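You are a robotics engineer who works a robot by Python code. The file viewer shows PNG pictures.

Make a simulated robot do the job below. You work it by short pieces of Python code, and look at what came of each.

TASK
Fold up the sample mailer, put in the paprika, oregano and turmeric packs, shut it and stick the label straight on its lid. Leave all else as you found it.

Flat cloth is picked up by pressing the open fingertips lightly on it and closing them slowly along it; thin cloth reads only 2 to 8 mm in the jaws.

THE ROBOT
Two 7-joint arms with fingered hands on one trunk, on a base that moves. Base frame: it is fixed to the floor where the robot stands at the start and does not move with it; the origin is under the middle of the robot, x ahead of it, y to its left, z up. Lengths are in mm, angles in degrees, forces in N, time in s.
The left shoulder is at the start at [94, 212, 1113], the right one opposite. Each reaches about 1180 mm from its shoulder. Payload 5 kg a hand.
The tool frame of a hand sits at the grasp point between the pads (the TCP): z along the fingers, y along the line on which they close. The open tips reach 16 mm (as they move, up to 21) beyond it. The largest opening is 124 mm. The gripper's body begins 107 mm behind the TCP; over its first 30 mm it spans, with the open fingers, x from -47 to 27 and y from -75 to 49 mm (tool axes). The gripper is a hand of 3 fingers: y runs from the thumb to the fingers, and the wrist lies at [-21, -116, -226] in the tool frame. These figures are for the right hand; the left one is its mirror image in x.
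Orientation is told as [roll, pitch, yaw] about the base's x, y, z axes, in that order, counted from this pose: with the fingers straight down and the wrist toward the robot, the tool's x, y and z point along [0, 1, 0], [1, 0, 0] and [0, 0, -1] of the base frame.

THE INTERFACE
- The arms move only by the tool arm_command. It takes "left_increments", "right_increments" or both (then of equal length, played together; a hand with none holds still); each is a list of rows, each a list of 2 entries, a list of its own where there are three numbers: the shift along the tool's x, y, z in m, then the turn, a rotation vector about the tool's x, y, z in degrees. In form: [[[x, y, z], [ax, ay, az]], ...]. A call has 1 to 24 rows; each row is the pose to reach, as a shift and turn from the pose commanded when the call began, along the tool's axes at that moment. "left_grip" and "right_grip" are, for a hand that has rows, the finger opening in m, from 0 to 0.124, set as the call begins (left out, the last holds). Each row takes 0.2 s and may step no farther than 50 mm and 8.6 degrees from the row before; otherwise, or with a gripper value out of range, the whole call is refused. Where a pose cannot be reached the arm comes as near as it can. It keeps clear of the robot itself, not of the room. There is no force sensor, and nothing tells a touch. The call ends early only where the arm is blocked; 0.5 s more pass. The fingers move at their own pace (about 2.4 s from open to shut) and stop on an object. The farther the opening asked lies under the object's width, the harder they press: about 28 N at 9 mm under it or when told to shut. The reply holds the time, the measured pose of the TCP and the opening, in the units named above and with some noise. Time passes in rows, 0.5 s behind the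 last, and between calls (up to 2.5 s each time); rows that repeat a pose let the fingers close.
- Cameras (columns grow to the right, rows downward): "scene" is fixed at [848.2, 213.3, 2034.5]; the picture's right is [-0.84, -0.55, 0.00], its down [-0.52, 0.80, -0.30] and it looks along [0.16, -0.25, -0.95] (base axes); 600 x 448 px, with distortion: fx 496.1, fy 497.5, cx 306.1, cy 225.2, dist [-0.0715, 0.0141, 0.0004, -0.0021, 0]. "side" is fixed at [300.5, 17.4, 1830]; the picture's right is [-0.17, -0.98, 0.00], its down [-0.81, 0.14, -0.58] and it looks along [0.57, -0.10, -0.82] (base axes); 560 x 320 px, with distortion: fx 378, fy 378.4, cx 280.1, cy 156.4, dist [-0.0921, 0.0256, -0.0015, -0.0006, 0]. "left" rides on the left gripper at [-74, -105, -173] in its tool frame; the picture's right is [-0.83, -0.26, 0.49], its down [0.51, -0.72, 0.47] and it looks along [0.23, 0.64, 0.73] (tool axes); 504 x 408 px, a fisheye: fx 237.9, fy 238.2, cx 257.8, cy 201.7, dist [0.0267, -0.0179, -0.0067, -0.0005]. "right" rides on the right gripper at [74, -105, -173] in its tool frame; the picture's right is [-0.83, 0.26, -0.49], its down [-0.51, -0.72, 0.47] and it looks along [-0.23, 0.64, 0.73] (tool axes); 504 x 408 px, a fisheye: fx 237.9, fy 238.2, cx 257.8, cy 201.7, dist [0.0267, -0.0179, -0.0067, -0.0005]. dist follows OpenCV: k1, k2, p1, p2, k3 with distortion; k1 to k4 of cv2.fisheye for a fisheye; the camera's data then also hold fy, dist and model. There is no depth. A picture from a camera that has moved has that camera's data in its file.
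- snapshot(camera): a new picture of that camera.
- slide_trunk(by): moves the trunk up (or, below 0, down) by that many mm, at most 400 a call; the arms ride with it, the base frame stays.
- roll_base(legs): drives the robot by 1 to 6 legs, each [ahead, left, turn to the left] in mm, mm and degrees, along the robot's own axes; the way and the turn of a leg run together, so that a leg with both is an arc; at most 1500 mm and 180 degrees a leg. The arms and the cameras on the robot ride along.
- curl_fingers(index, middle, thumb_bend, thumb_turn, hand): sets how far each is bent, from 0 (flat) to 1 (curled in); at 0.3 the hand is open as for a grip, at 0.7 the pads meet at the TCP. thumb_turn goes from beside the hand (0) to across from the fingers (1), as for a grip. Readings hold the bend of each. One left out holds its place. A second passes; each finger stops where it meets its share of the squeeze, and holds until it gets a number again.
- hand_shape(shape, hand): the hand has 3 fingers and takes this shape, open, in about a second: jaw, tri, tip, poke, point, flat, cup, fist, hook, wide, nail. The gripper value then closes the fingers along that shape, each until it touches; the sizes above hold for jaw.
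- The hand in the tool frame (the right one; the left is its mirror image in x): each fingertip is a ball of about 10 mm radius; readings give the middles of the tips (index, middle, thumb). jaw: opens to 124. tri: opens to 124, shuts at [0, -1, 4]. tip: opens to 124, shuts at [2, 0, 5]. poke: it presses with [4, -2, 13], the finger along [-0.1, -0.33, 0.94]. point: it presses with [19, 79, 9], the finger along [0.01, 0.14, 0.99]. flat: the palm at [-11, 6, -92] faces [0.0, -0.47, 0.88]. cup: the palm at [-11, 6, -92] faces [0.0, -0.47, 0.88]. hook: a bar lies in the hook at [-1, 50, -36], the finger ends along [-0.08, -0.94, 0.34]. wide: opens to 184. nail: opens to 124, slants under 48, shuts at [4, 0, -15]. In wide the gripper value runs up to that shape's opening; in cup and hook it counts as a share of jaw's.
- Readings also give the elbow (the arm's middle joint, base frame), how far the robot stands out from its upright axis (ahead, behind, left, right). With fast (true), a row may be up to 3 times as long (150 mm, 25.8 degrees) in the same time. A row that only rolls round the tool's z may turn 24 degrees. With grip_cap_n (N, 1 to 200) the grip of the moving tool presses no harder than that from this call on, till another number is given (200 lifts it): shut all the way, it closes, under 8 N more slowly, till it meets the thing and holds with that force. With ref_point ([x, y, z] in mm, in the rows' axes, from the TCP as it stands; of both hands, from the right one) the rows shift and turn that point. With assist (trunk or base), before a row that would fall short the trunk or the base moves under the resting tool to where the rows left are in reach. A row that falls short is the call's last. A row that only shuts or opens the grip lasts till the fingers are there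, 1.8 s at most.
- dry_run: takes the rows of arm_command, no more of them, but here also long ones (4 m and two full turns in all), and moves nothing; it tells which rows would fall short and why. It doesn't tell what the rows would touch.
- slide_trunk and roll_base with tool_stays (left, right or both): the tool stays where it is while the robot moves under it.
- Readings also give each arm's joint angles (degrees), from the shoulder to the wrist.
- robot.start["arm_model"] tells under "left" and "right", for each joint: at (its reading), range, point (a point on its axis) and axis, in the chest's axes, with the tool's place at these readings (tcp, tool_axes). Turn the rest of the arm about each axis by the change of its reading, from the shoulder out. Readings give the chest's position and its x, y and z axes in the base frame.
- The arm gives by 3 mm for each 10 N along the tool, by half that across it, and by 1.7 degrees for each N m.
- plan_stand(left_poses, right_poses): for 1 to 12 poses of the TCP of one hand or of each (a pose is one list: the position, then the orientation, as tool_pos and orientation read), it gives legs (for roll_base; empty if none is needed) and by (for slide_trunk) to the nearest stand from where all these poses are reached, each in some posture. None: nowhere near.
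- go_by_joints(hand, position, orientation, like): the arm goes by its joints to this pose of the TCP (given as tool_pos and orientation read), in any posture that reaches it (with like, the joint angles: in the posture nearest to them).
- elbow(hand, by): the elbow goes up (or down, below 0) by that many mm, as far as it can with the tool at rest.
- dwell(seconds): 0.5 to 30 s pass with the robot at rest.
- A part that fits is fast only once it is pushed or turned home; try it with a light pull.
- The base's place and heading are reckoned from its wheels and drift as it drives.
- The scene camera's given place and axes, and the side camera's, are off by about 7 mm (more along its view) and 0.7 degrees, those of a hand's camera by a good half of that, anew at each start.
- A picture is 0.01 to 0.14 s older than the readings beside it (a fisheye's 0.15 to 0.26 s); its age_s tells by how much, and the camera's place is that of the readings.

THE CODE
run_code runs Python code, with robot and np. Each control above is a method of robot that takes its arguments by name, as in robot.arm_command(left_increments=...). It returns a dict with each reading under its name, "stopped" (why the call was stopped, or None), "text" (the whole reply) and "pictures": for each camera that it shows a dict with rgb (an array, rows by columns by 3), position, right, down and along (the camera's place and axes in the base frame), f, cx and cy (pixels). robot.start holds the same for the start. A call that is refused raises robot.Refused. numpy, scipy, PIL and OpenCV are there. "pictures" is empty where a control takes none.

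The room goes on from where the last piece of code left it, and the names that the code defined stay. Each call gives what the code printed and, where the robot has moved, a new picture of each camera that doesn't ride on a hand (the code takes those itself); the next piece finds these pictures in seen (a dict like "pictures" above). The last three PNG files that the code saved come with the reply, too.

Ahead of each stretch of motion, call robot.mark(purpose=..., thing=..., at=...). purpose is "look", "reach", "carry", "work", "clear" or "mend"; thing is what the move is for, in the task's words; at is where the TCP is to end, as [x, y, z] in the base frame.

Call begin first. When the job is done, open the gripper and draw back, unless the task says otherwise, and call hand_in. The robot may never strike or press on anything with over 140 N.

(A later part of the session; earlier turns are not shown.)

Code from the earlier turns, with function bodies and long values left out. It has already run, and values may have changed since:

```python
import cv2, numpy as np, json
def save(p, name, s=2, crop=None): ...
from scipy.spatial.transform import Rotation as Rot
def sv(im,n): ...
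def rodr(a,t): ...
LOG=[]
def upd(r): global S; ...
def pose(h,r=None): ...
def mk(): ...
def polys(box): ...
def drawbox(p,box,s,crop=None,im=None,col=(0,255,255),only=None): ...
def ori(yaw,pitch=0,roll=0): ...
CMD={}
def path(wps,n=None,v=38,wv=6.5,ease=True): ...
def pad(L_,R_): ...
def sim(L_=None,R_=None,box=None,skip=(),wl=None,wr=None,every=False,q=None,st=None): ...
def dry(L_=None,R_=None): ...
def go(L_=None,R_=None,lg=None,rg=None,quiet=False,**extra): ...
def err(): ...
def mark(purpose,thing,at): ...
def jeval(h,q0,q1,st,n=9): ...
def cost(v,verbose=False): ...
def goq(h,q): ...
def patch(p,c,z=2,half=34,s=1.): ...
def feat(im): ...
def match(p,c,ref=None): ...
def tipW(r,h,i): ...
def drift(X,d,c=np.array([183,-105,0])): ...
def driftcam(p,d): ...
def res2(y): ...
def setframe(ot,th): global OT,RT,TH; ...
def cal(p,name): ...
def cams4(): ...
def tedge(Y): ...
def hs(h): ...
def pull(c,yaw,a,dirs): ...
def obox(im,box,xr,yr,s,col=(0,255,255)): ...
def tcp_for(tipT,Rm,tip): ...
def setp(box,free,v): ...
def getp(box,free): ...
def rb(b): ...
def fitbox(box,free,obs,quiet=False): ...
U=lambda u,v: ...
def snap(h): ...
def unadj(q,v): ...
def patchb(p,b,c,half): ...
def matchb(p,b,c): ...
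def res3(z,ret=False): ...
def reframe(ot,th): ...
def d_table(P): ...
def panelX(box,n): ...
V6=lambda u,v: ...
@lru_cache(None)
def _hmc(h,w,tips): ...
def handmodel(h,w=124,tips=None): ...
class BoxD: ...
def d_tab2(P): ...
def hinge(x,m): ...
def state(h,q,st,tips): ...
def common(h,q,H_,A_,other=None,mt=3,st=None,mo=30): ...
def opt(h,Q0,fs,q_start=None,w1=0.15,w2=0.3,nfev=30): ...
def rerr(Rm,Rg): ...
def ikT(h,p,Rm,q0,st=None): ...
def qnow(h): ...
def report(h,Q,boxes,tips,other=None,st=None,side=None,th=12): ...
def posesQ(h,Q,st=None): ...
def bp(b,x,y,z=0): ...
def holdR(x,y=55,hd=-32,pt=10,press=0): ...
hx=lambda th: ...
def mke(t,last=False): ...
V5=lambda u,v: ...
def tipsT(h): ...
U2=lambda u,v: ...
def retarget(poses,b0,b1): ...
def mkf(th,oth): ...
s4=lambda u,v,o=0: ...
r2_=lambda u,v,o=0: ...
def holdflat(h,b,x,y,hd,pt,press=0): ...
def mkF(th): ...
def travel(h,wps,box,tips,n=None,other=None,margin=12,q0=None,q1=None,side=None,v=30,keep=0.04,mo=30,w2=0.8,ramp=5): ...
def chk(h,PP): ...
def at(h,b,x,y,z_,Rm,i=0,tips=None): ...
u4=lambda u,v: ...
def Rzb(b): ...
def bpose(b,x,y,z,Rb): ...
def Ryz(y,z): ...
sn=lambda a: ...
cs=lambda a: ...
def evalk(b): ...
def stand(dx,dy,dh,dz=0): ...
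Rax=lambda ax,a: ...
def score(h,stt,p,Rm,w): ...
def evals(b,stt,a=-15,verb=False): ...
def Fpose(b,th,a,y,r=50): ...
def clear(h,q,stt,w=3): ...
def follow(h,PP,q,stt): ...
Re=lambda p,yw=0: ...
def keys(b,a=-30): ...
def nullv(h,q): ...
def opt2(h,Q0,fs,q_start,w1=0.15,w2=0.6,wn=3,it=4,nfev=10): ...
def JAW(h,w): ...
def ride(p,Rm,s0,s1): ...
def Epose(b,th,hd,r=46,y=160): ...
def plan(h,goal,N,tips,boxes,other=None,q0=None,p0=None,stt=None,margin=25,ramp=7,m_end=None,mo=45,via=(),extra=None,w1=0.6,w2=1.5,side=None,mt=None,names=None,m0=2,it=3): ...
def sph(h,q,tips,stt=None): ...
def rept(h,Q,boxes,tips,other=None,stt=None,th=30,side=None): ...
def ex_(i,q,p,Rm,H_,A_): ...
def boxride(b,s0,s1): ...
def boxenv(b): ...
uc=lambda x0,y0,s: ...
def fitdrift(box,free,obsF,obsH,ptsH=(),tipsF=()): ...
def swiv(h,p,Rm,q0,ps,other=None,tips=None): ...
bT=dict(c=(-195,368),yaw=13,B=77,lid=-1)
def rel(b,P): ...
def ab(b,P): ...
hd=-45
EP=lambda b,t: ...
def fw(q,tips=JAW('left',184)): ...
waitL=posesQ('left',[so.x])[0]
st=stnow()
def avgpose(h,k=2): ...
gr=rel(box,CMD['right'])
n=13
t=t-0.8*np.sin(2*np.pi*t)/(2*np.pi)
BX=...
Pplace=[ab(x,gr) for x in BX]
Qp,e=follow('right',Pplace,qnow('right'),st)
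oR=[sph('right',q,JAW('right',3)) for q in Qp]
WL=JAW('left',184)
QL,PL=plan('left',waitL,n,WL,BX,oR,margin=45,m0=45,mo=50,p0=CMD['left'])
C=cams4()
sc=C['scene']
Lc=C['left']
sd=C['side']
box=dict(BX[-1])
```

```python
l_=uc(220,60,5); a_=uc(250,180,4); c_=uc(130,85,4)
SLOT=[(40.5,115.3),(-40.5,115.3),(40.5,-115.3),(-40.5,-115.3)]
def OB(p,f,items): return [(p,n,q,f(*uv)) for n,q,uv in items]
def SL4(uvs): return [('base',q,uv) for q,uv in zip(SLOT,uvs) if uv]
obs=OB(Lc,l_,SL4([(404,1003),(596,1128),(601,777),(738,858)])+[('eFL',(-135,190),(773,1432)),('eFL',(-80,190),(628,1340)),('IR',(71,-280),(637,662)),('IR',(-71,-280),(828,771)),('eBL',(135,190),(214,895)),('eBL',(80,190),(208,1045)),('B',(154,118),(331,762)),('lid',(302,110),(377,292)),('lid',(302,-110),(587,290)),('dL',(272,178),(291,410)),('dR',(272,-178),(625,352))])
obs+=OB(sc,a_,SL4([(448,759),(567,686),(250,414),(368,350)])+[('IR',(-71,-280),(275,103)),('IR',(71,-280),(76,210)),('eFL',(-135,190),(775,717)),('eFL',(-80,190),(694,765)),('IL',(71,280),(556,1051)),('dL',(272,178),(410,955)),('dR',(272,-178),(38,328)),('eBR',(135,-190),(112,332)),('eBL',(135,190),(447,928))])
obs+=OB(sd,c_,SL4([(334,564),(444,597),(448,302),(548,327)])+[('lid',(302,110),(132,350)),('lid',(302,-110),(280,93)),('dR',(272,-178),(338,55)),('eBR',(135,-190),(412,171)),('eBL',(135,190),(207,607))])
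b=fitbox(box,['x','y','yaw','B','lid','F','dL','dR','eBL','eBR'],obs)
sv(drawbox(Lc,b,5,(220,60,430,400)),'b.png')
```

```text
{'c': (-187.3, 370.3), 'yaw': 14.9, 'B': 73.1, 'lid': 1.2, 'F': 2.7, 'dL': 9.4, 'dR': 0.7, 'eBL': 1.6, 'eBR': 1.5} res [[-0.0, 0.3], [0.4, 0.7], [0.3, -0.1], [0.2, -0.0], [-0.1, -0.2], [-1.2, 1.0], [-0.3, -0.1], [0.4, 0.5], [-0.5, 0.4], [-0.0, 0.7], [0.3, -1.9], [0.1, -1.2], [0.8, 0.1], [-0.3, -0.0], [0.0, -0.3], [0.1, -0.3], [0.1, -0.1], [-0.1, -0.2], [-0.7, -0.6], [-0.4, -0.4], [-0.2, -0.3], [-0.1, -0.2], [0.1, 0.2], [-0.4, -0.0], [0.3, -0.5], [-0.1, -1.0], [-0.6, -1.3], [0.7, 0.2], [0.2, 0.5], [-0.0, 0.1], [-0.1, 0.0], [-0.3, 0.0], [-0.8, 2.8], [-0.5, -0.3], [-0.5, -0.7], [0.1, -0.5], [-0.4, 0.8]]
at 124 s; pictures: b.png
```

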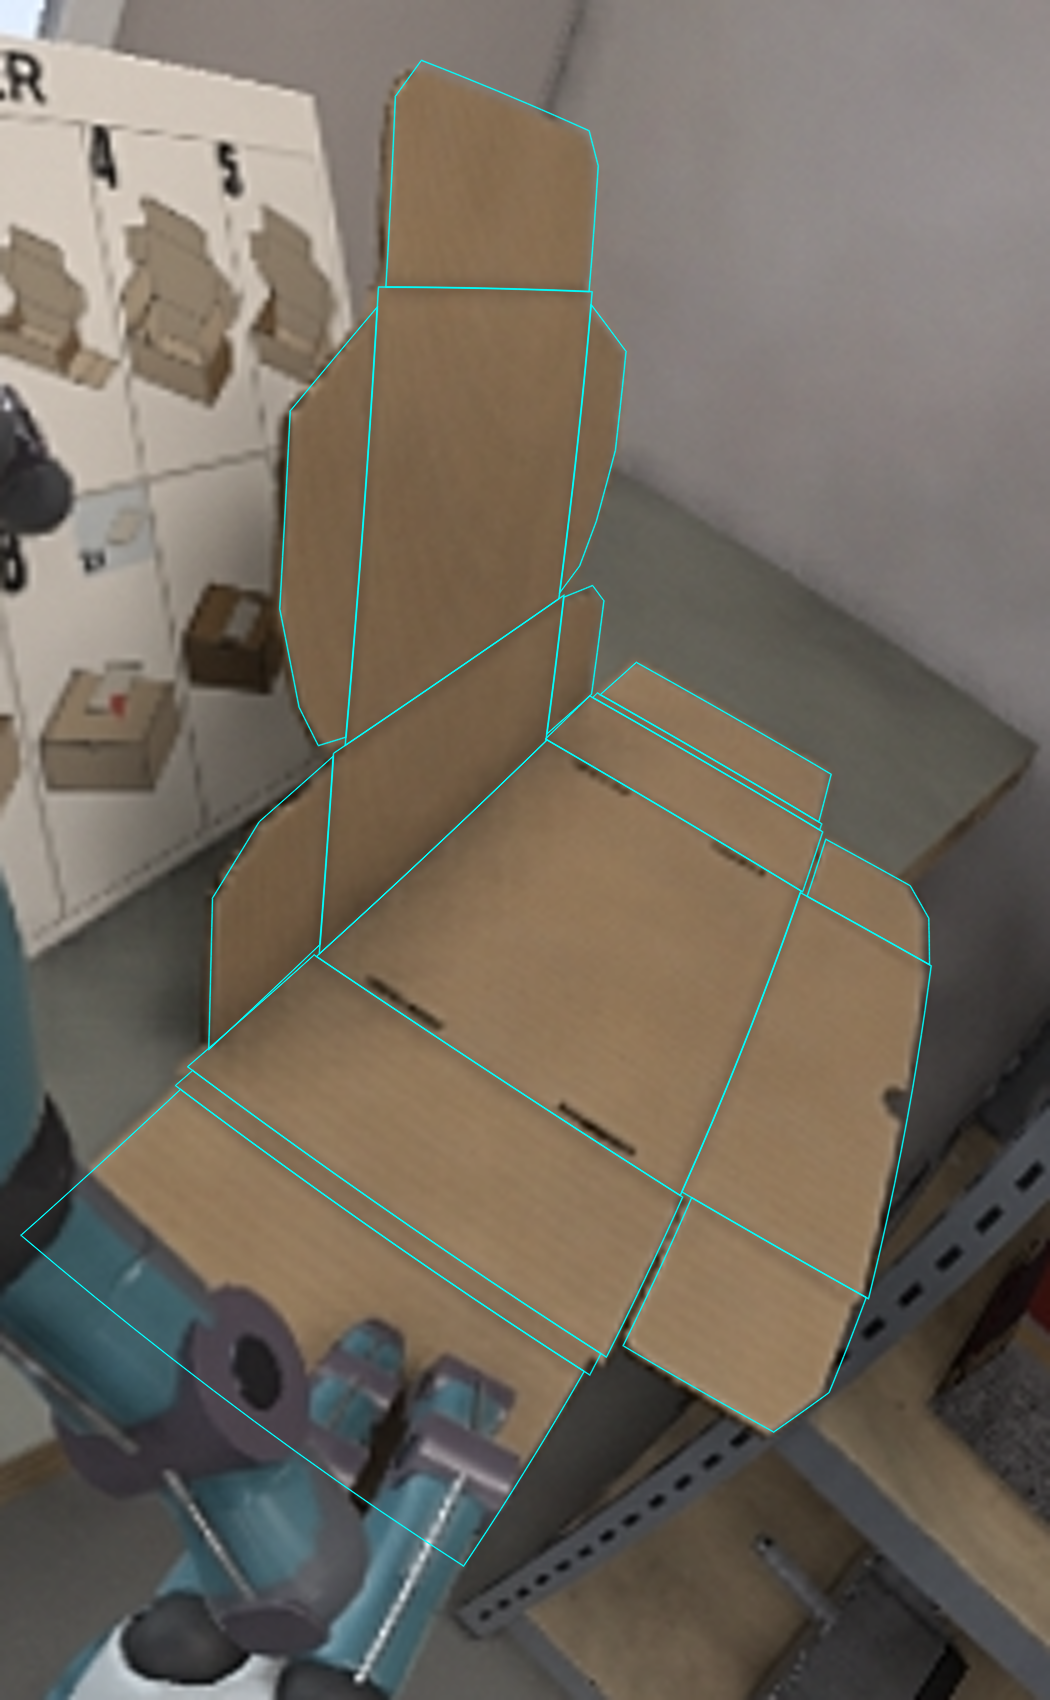

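```python
box=dict(b,eBL=0,eBR=0,dR=0)
JR=lambda w:JAW('right',w); JL=lambda w:JAW('left',w)
oL=sph('left',qnow('left'),WL)
def EP(b,t,dz=1.5): 
    p,Rm=Epose(b,t,hd,50,153); return p+Rm[:,1]*dz,Rm
g=EP(box,0); print(g[0].round(1))
w1=bpose(box,-45,256,1.5,ori(-80,90)); w2=bpose(box,-120,225,2,ori(-62,90))
P=path([CMD['right'],w1,w2,g],n=9); P=[CMD['right']]+P
Q,e=follow('right',P,qnow('right'),st); print(e,chk('right',P))
rept('right',Q,box,[JR(w) for w in np.minimum(np.arange(1,11)*10,44)],oL,th=20)
```

```text
[-348.5  485.7    2.5]
0.023655128727564097 (24, np.float64(5.2))
0 [-30, 253, 1] [44, -2, -75, 67, -105, -96, 102] table:24 oth:58 | IL:4#13
1 [-48, 256, 2] [43, 1, -76, 73, -105, -94, 102] table:43 oth:65 | IL:9#13
2 [-67, 256, 2] [43, 5, -77, 77, -104, -92, 103] oth:76 | IL:14#13
3 [-89, 250, 2] [43, 10, -78, 82, -104, -90, 105]  | 
4 [-110, 238, 2] [43, 15, -80, 86, -103, -87, 109]  | 
5 [-121, 222, 2] [45, 19, -81, 88, -103, -84, 114]  | 
6 [-125, 205, 2] [47, 22, -82, 88, -103, -81, 119]  | eFL:19#19
7 [-127, 186, 2] [49, 25, -82, 88, -103, -79, 124]  | eFL:19#19
8 [-128, 169, 2] [51, 26, -83, 87, -103, -77, 129]  | eFL:19#19
9 [-126, 153, 3] [53, 27, -84, 86, -103, -75, 134]  | eFL:19#19
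at 124 s; pictures: none, as the robot has not moved
```

```python
mark('reach','front wall of the sample mailer',g[0])
go(None,P,rg=44)
C=cams4(); sc=C['scene']; Lc=C['left']; Rc=C['right']; sd=C['side']
sv(drawbox(sc,box,4,(250,180,500,448)),'a.png'); sv(drawbox(Lc,box,4,(220,60,470,400)),'b.png'); sv(drawbox(Rc,box,2),'c.png')
```

```text
t 127.8 stopped: None base [-22.6, -51.3, -0.2]
left T [-211.7  667.3  135.8] [-49.1 -11.5 -19.2] w 183.6 wide q [ 17  13  16 130  34 -64  40] elb [-553. 1130.  -11.]
right T [-345.9  485.7    1.8] [ 34.2 -89.8 -64.3] w 44.8 jaw q [  53   27  -83   86 -104  -74  134] elb [-939.  475.   80.]
  left meas-cmd [ 0.3  0.5 -0.1] [-0.  -0.2  0.1] tips [[-9, 101, -19], [16, 102, -18], [0, -103, -20]]
  right meas-cmd [ 2.5  0.  -0.7] [0.2 0.1 0. ] tips [[8, 31, 5], [-14, 31, 4], [0, -33, 4]]
at 128 s; pictures: scene, side, a.png, b.png, c.png
```

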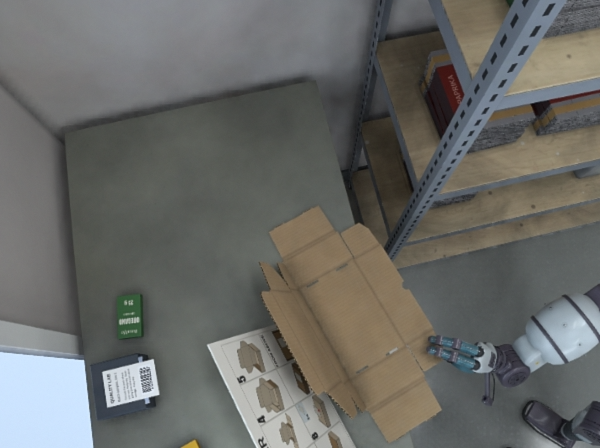

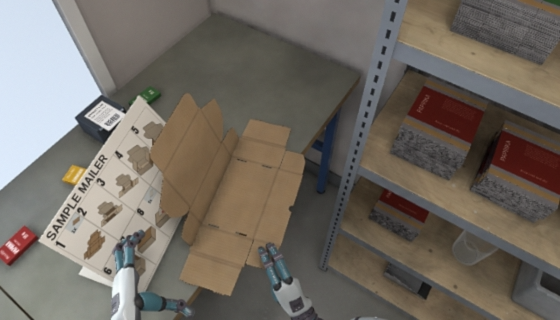

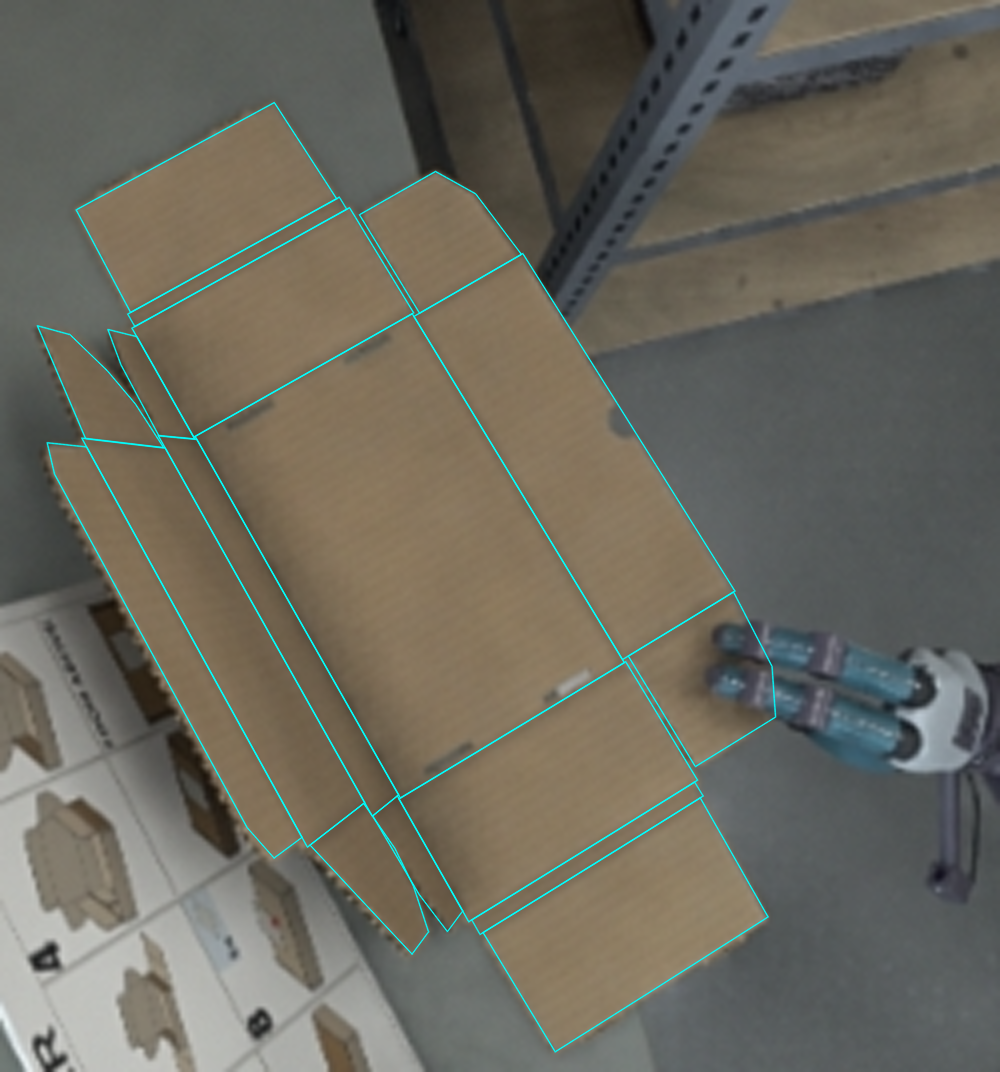

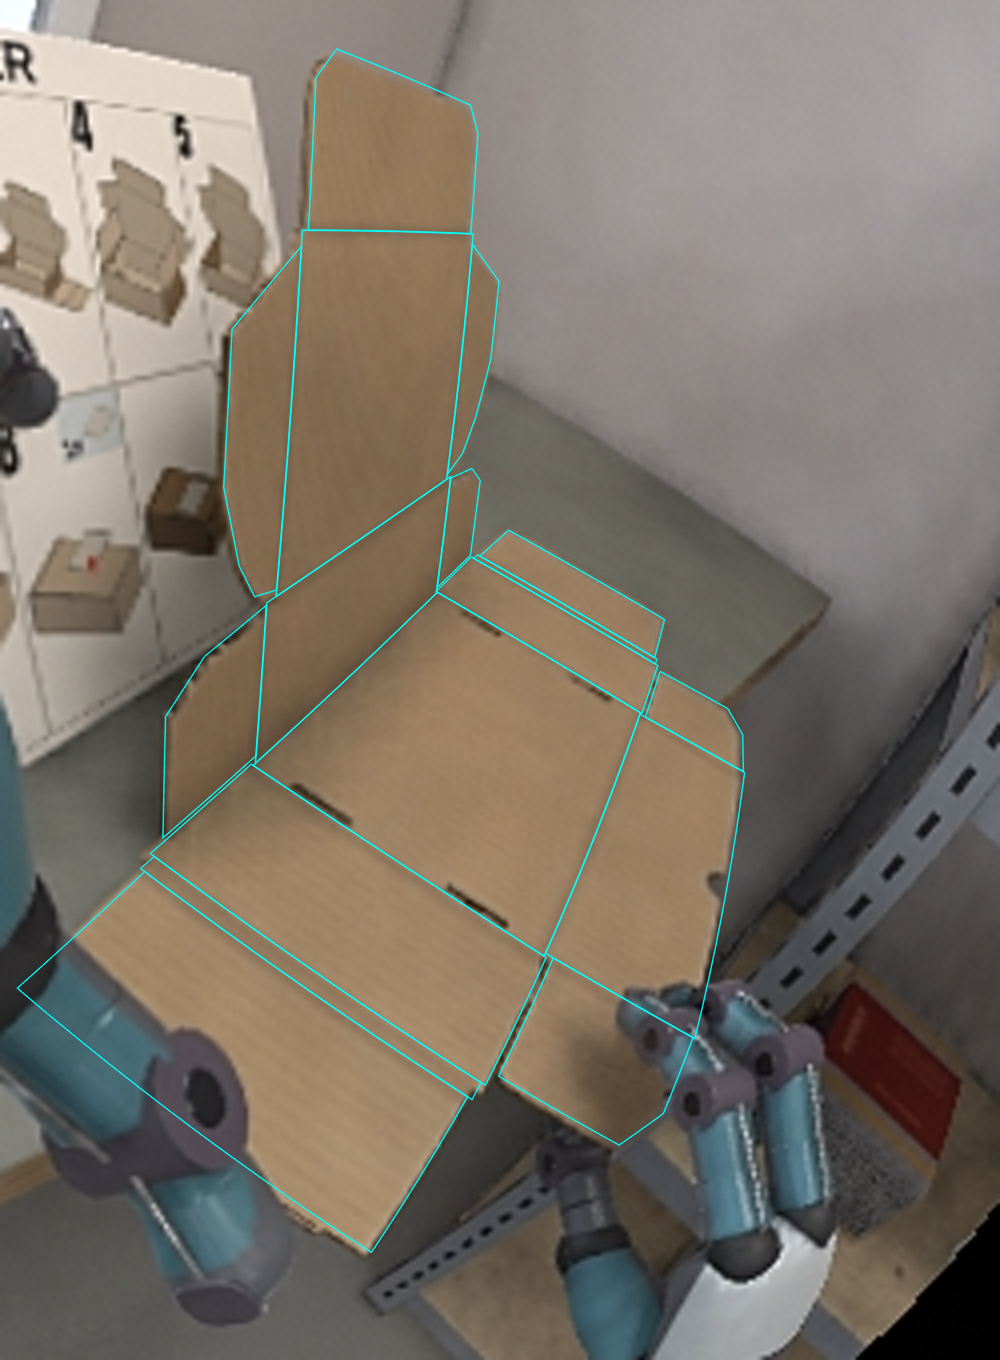

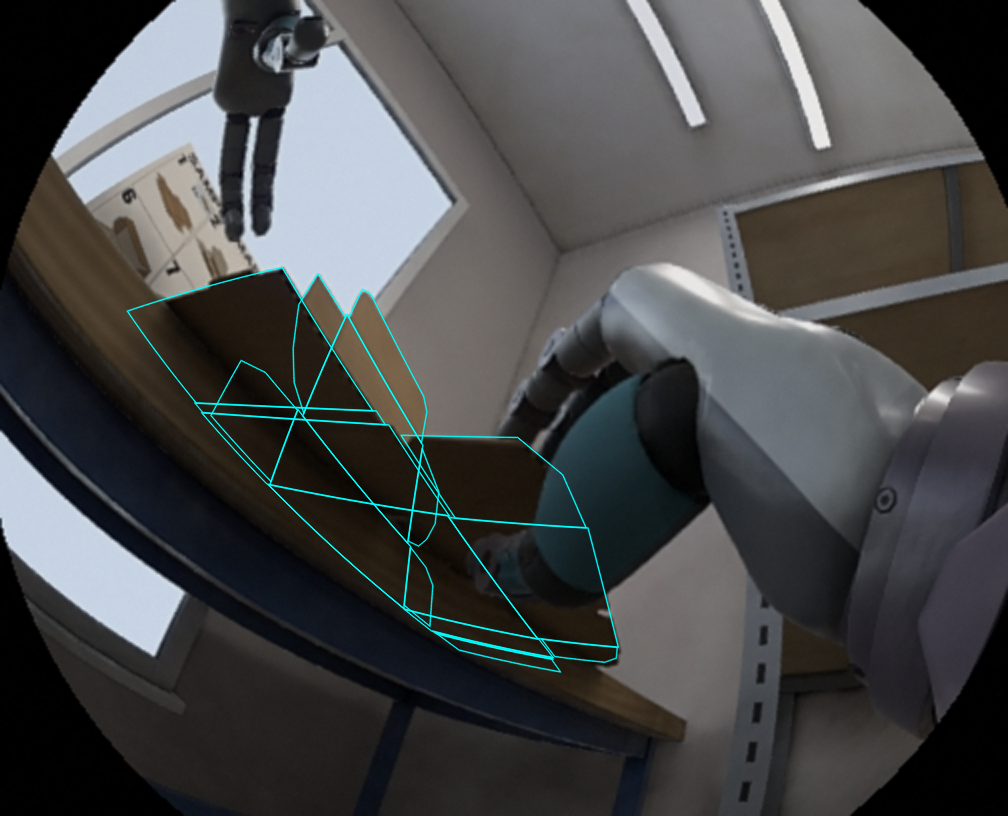

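```python
CMD['right']=pose('right'); P0=CMD['right']
def about(P,b,pt,axis,ang):
    o=bp(b,*pt); M=rodr(Rzb(b)@np.array(axis,float),np.radians(ang)); return o+M@(P[0]-o),M@P[1]
FP=lambda t:about(P0,box,(-76,0,1.2),(0,1,0),t)
ths=[3,9,16,24,32,40,48,56,64,72,79,84]; ths2=[90,98,106,114,121,126,128]
Pf=[FP(t) for t in ths+ths2]; Q,e=follow('right',Pf,qnow('right'),st); print(e,chk('right',Pf))
rept('right',Q[::2],[dict(box,F=t) for t in (ths+ths2)[::2]],JR(3),oL,th=12)
mark('work','front wall of the sample mailer',Pf[-1][0])
go(None,[P0],rg=0)
go(None,Pf[:len(ths)])
C=cams4(); sc=C['scene']; Lc=C['left']; Rc=C['right']; sd=C['side']; b=dict(box,F=84)
sv(drawbox(sc,b,4,(250,180,500,448)),'a.png'); sv(drawbox(Lc,b,4,(220,60,470,400)),'b.png'); sv(drawbox(Rc,b,2),'c.png')
```

```text
0.21972157686757476 (7, np.float64(8.0))
0 [-123, 152, 4] [53, 28, -83, 88, -102, -72, 131]  | F:12#19 eFL:1#19
1 [-122, 152, 15] [54, 33, -82, 97, -93, -60, 117]  | F:12#19 eFL:1#19
2 [-116, 152, 27] [56, 36, -80, 106, -74, -48, 93]  | F:12#19 eFL:1#19
3 [-107, 152, 37] [63, 36, -82, 112, -47, -47, 64]  | F:12#19 eFL:1#19
4 [-96, 152, 44] [73, 34, -87, 115, -21, -54, 43]  | eFL:1#19
5 [-84, 152, 48] [82, 29, -91, 113, -1, -63, 29]  | eFL:1#26
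6 [-75, 152, 49] [87, 25, -93, 110, 11, -69, 21]  | eFL:1#26
7 [-62, 152, 47] [93, 17, -95, 103, 26, -77, 11] table:36 | eFL:1#26
8 [-51, 152, 42] [96, 10, -97, 94, 37, -84, 1] table:20 oth:60 | eFL:1#26
9 [-46, 152, 38] [96, 6, -98, 89, 41, -87, -3] table:11 oth:42 | eFL:1#26 SL:9#10
t 130.4 stopped: None base [-22.6, -51.3, -0.2]
left T [-211.5  666.9  135.7] [-49.1 -11.5 -19.2] w 183.6 wide q [ 17  13  16 130  34 -64  40] elb [-553. 1130.  -11.]
right T [-345.7  485.3    1.4] [ 26.1 -89.8 -56.2] w 0.2 jaw q [  53   27  -83   86 -104  -75  134] elb [-937.  478.   76.]
  left meas-cmd [ 0.5  0.1 -0.2] [-0.  -0.2  0.1] tips [[-9, 101, -19], [16, 102, -18], [0, -103, -20]]
  right meas-cmd [ 0.2 -0.4 -0.4] [-0.  0.  0.] tips [[8, 7, 5], [-16, 8, 5], [-1, -9, 4]]
t 133.9 stopped: None base [-22.6, -51.3, -0.2]
left T [-211.7  667.2  135.7] [-49.1 -11.5 -19.2] w 183.6 wide q [ 18  13  16 131  34 -65  40] elb [-550. 1132.  -14.]
right T [-305.4  497.    49.6] [-45.4  -6.3  14.7] w 0.2 jaw q [ 86  27 -94 113   4 -66  28] elb [-835.  353.  266.]
  left meas-cmd [ 0.3  0.3 -0.2] [-0.  -0.2  0.1] tips [[-9, 101, -19], [16, 102, -18], [0, -103, -20]]
  right meas-cmd [-1.2  0.2  1.1] [-0.3 -0.4 -0. ] tips [[11, 9, 5], [-16, 5, 3], [1, -10, 3]]
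at 134 s; pictures: scene, side, a.png, b.png, c.png
```

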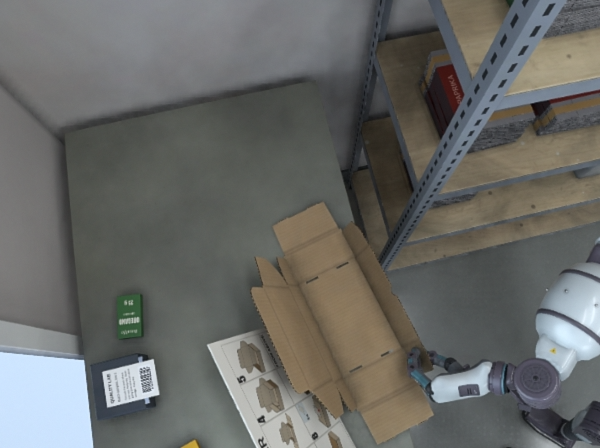

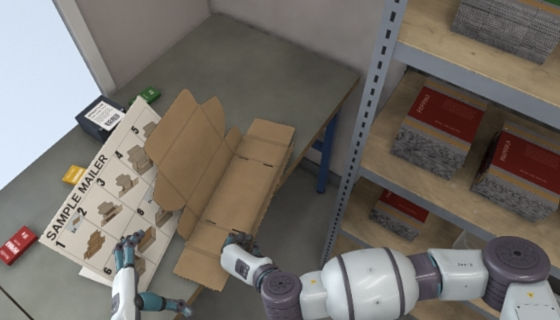

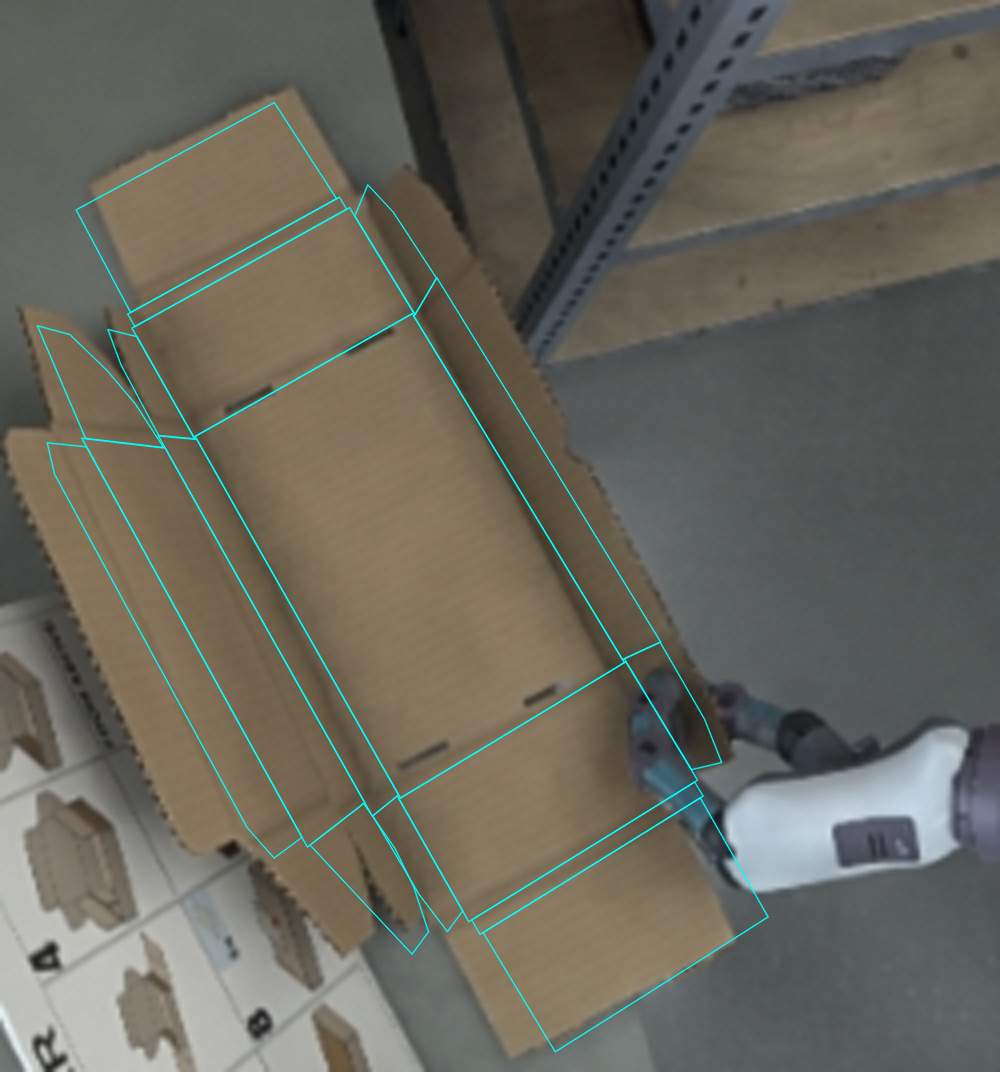

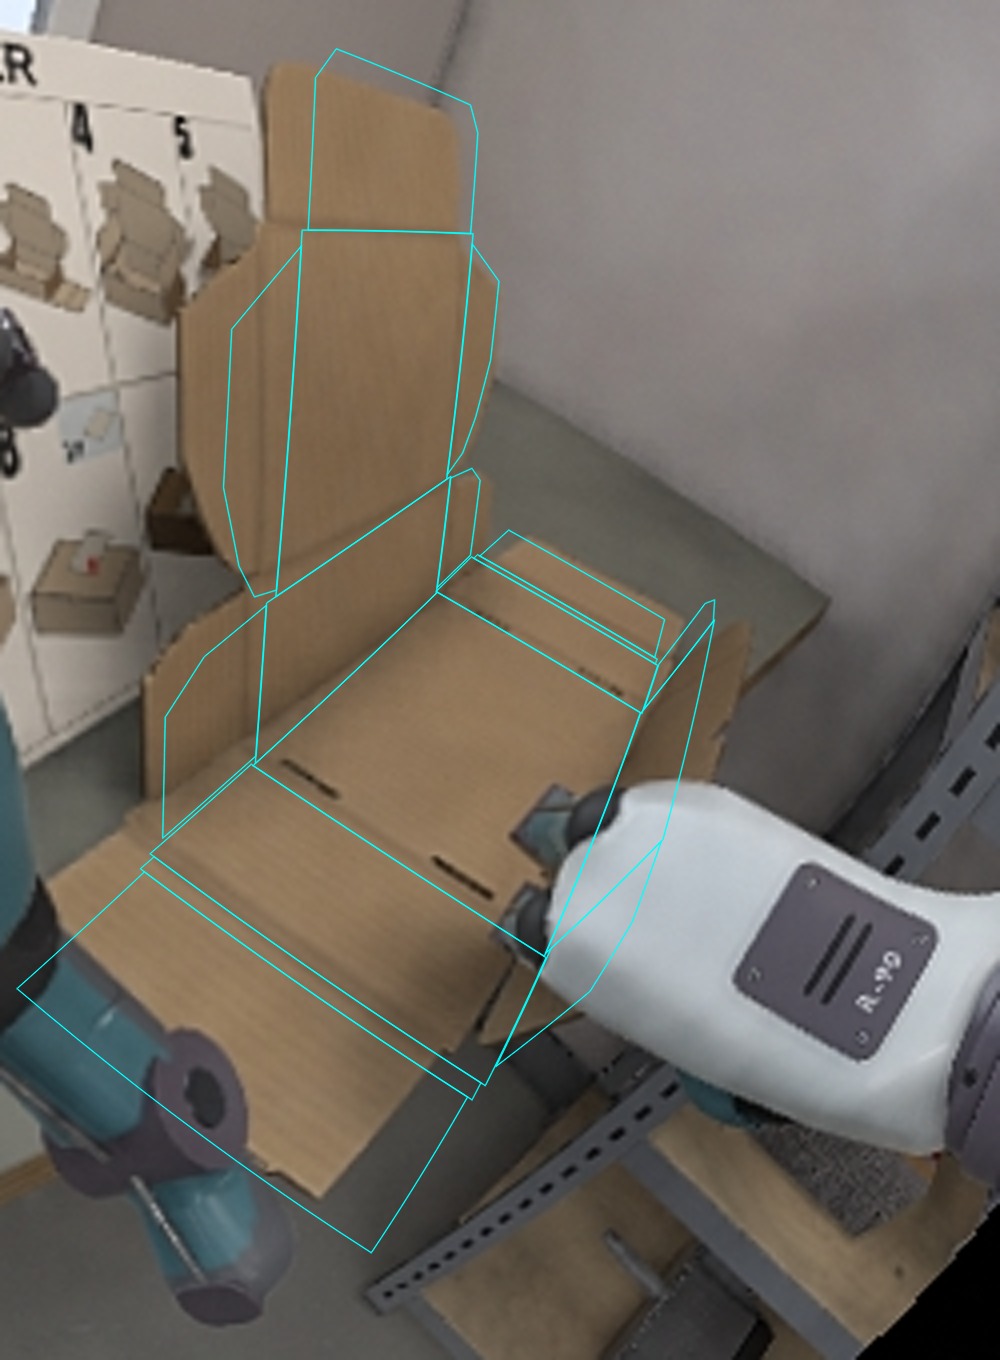

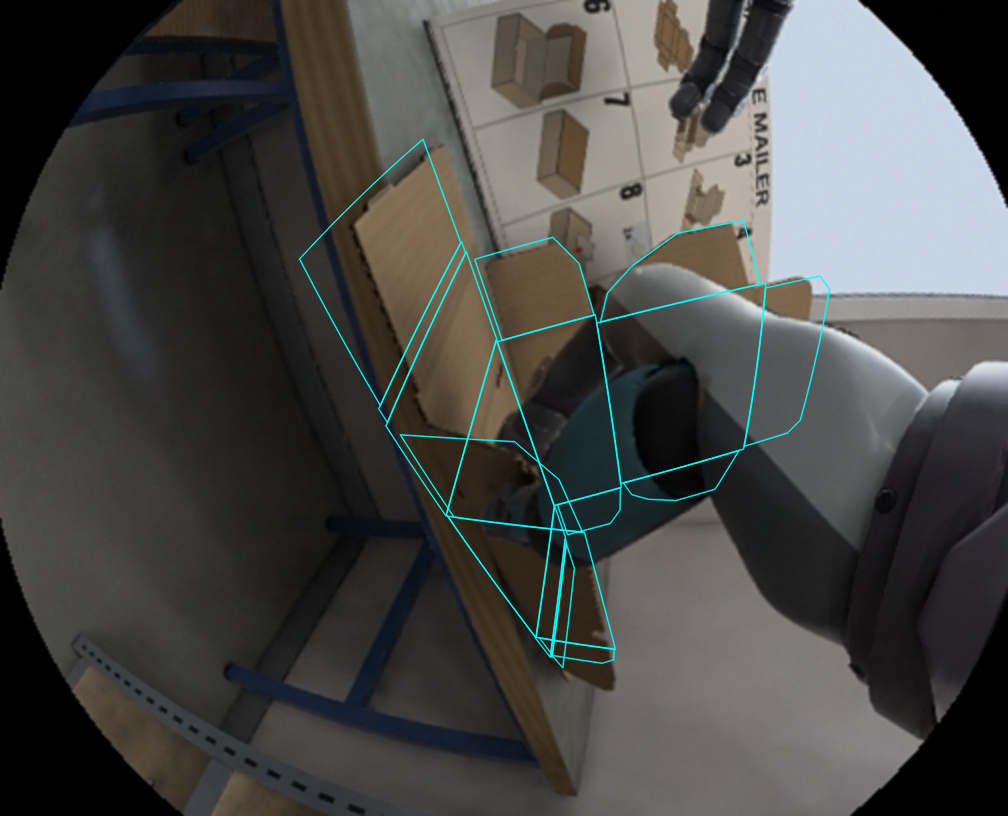

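```python
save(sc,'a.png',4,(240,180,490,448)); save(Lc,'b.png',4,(220,60,470,400)); save(Rc,'c.png',4,(160,50,430,360))
```

```text
at 134 s; pictures: a.png, b.png, c.png
```

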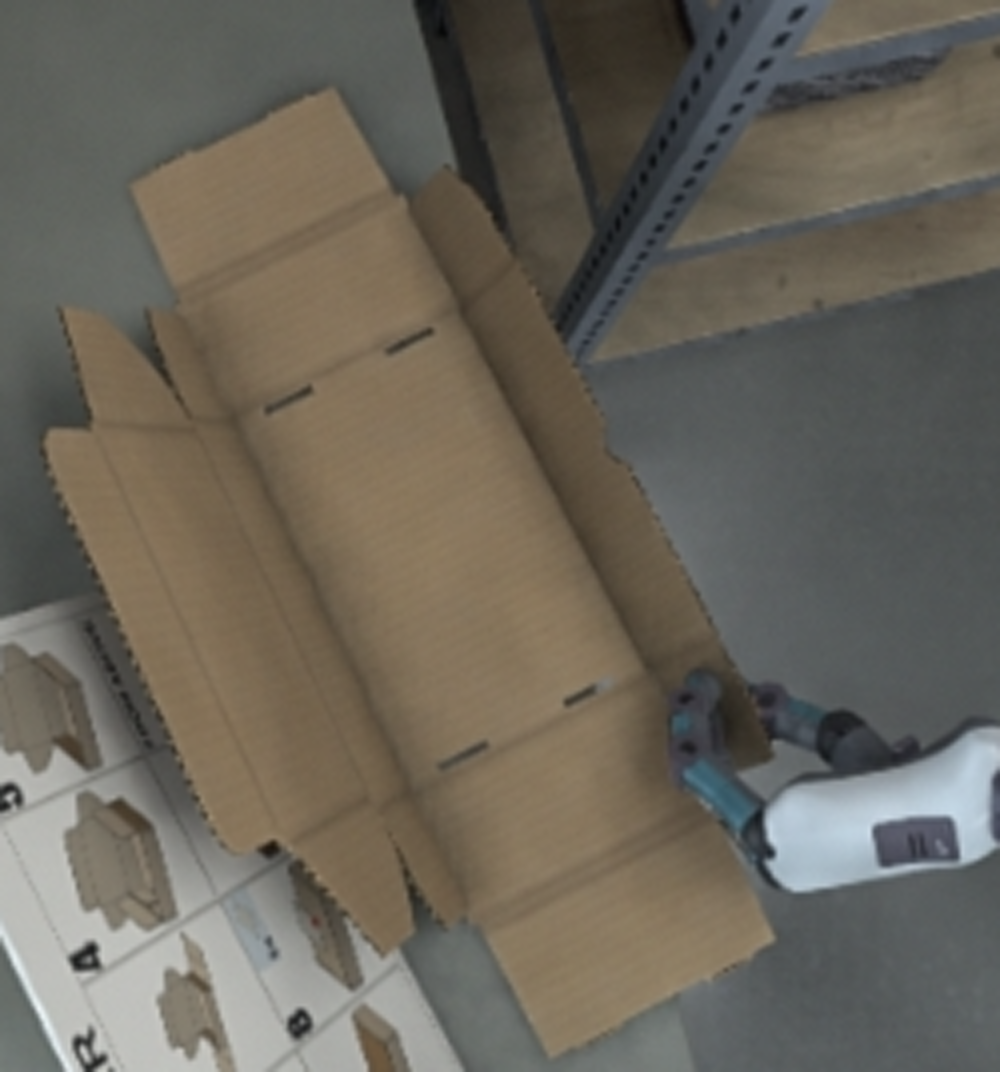

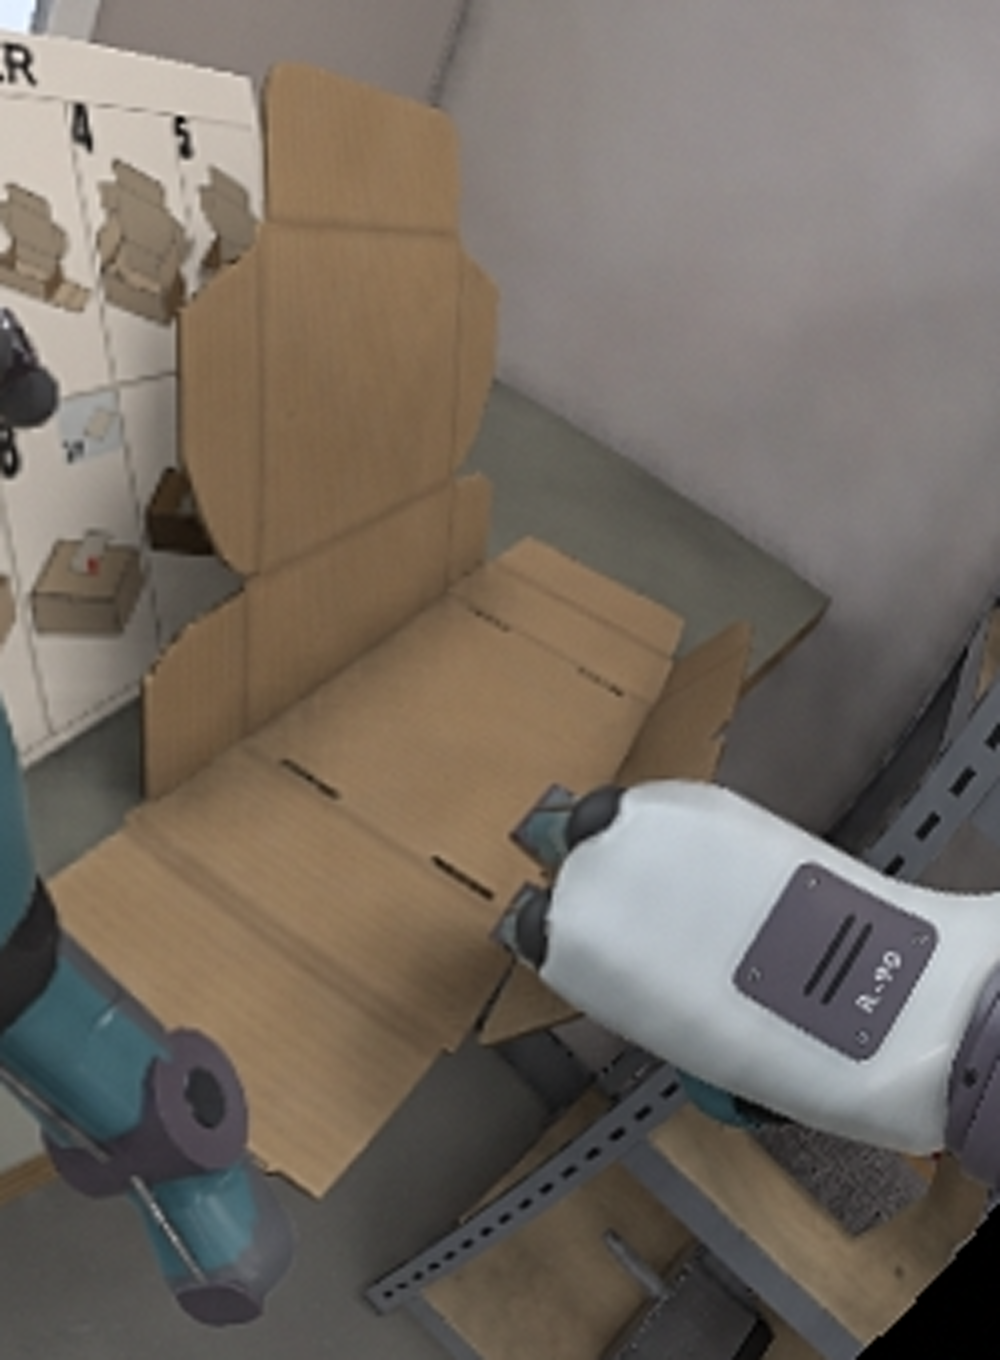

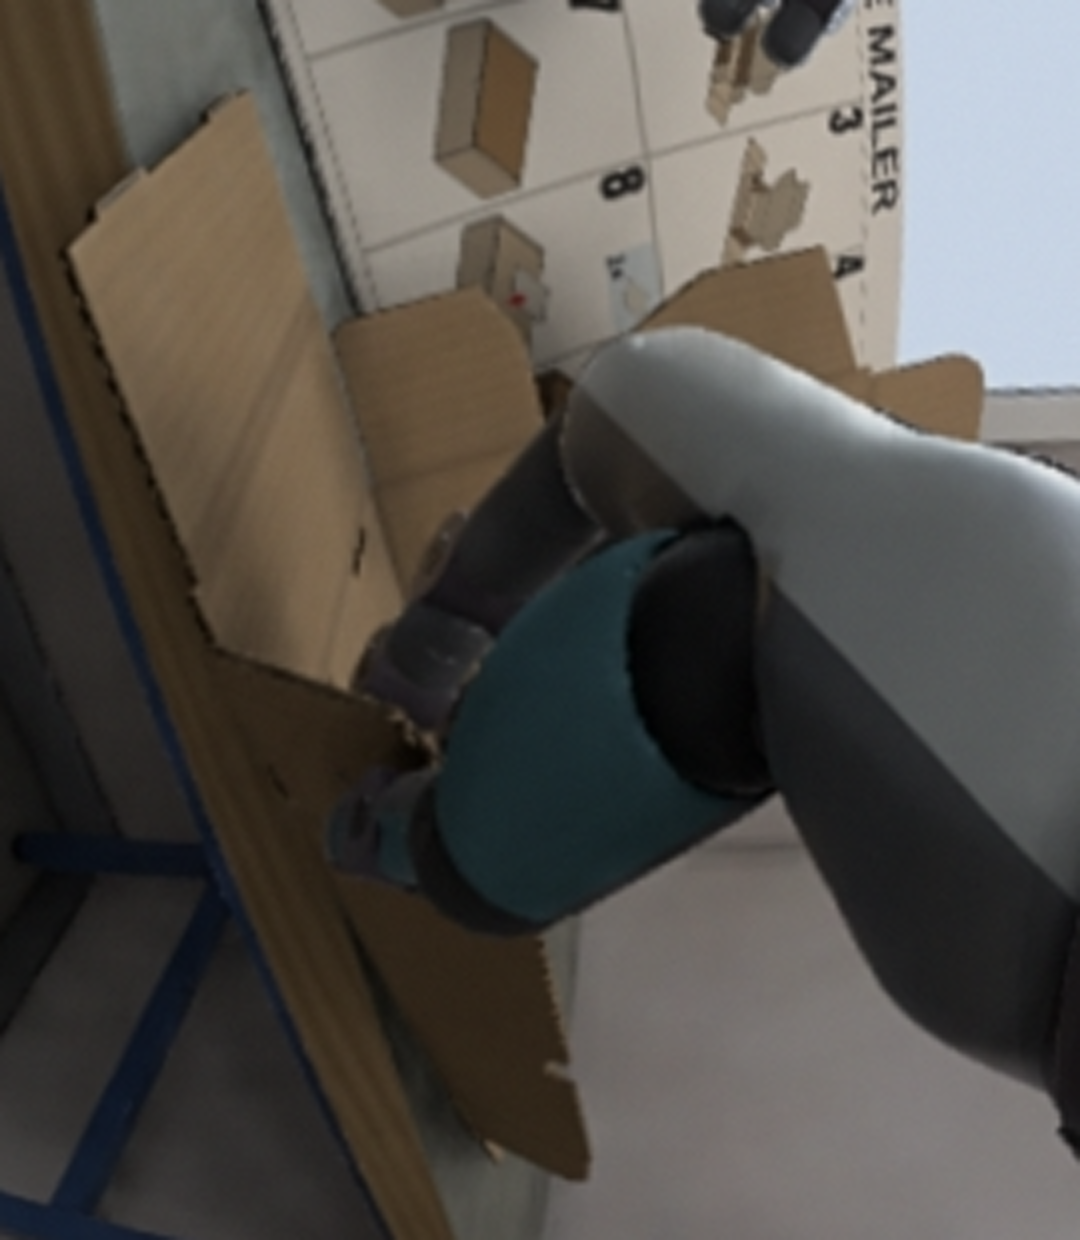

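```python
l_=uc(220,60,4); a_=uc(240,180,4); r_=uc(160,50,4)
obs=OB(Lc,l_,SL4([(309,779),(462,877),(488,619),(601,682)])+[('IR',(71,-280),(528,535)),('IR',(-71,-280),(684,619)),('IL',(-71,280),(321,1198)),('eBL',(135,190),(148,680)),('eBL',(80,190),(146,798)),('lid',(302,110),(262,225)),('lid',(302,-110),(459,236)),('eFL',(-80,190),(479,1043)),('eFR',(-135,-190),(748,622))])
obs+=OB(sc,a_,SL4([(463,755),(587,692),(288,400),(410,341)])+[('IR',(-71,-280),(333,87)),('IR',(71,-280),(130,187)),('IL',(71,280),(552,1057)),('IL',(-71,280),(774,938)),('eFR',(-135,-190),(447,166)),('eFL',(-135,190),(773,760)),('dR',(272,-178),(62,307)),('eBR',(135,-190),(149,311)),('F',(-154,0),(617,446))])
obs+=OB(Rc,r_,[('IL',(-71,280),(70,252)),('IL',(71,280),(247,90)),('eFL',(-80,190),(217,652)),('eBL',(135,190),(482,287)),('eFR',(-135,-190),(587,1178)),('dL',(272,178),(825,248))])
b=fitbox(dict(box,F=60,z=10,ry=5),['x','y','z','rx','ry','yaw','B','lid','F','eFL','SL','SR'],obs)
sv(drawbox(Lc,b,4,(220,60,470,400)),'b.png'); sv(drawbox(Rc,b,4,(160,50,430,360)),'c.png')
print({n:polys(b)[n][:,2].round().tolist() for n in('base','IL','IR','F')})
Re_,te=panelX(b,'eFL'); p,Rm=pose('right'); print((p-te)@Re_,(Re_.T@Rm).round(2))
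print(((np.array(tipsT('right'))-te)@Re_).round(1))
```

```text
{'c': (-181.9, 366.2), 'yaw': 11.1, 'B': 77.4, 'lid': -5.3, 'F': 61.5, 'dL': 9.4, 'dR': 0.0, 'eBL': 0.0, 'eBR': 0.0, 'z': 5.6, 'ry': 3.9, 'rx': 0.4, 'eFL': -5.2, 'SL': 0.5, 'SR': 0.5} res [[0.5, -0.6], [0.6, -0.6], [0.6, 0.0], [-0.1, -0.6], [-0.4, 0.3], [0.1, -0.1], [1.2, -0.7], [0.3, -0.4], [-0.3, 0.4], [0.2, -1.2], [0.4, 0.2], [0.8, -0.8], [-2.1, -0.6], [0.1, 0.1], [0.5, -0.1], [0.1, -0.3], [-0.3, -0.4], [0.1, -0.2], [-0.2, -0.4], [-0.6, -0.4], [0.5, -0.1], [0.0, -0.7], [0.0, -0.9], [-0.8, -0.6], [0.7, -1.6], [0.0, -1.8], [-0.5, -1.5], [-0.5, -1.1], [-3.9, -4.5], [-1.5, -1.0], [-5.8, -1.4], [-0.7, -0.4]]
{'base': [10.0, -0.0, 1.0, 12.0], 'IL': [13.0, 3.0, 4.0, 14.0], 'IR': [10.0, 0.0, 0.0, 10.0], 'F': [10.0, 12.0, 82.0, 81.0]}
[-118.93569792  152.36673259    0.34802611] [[ 0.66  0.31  0.68]
 [ 0.72 -0.02 -0.69]
 [-0.2   0.95 -0.24]]
[[-105.5  156.5    5.6]
 [-125.8  138.3    7.4]
 [-119.5  151.7  -10.1]]
at 134 s; pictures: b.png, c.png
```

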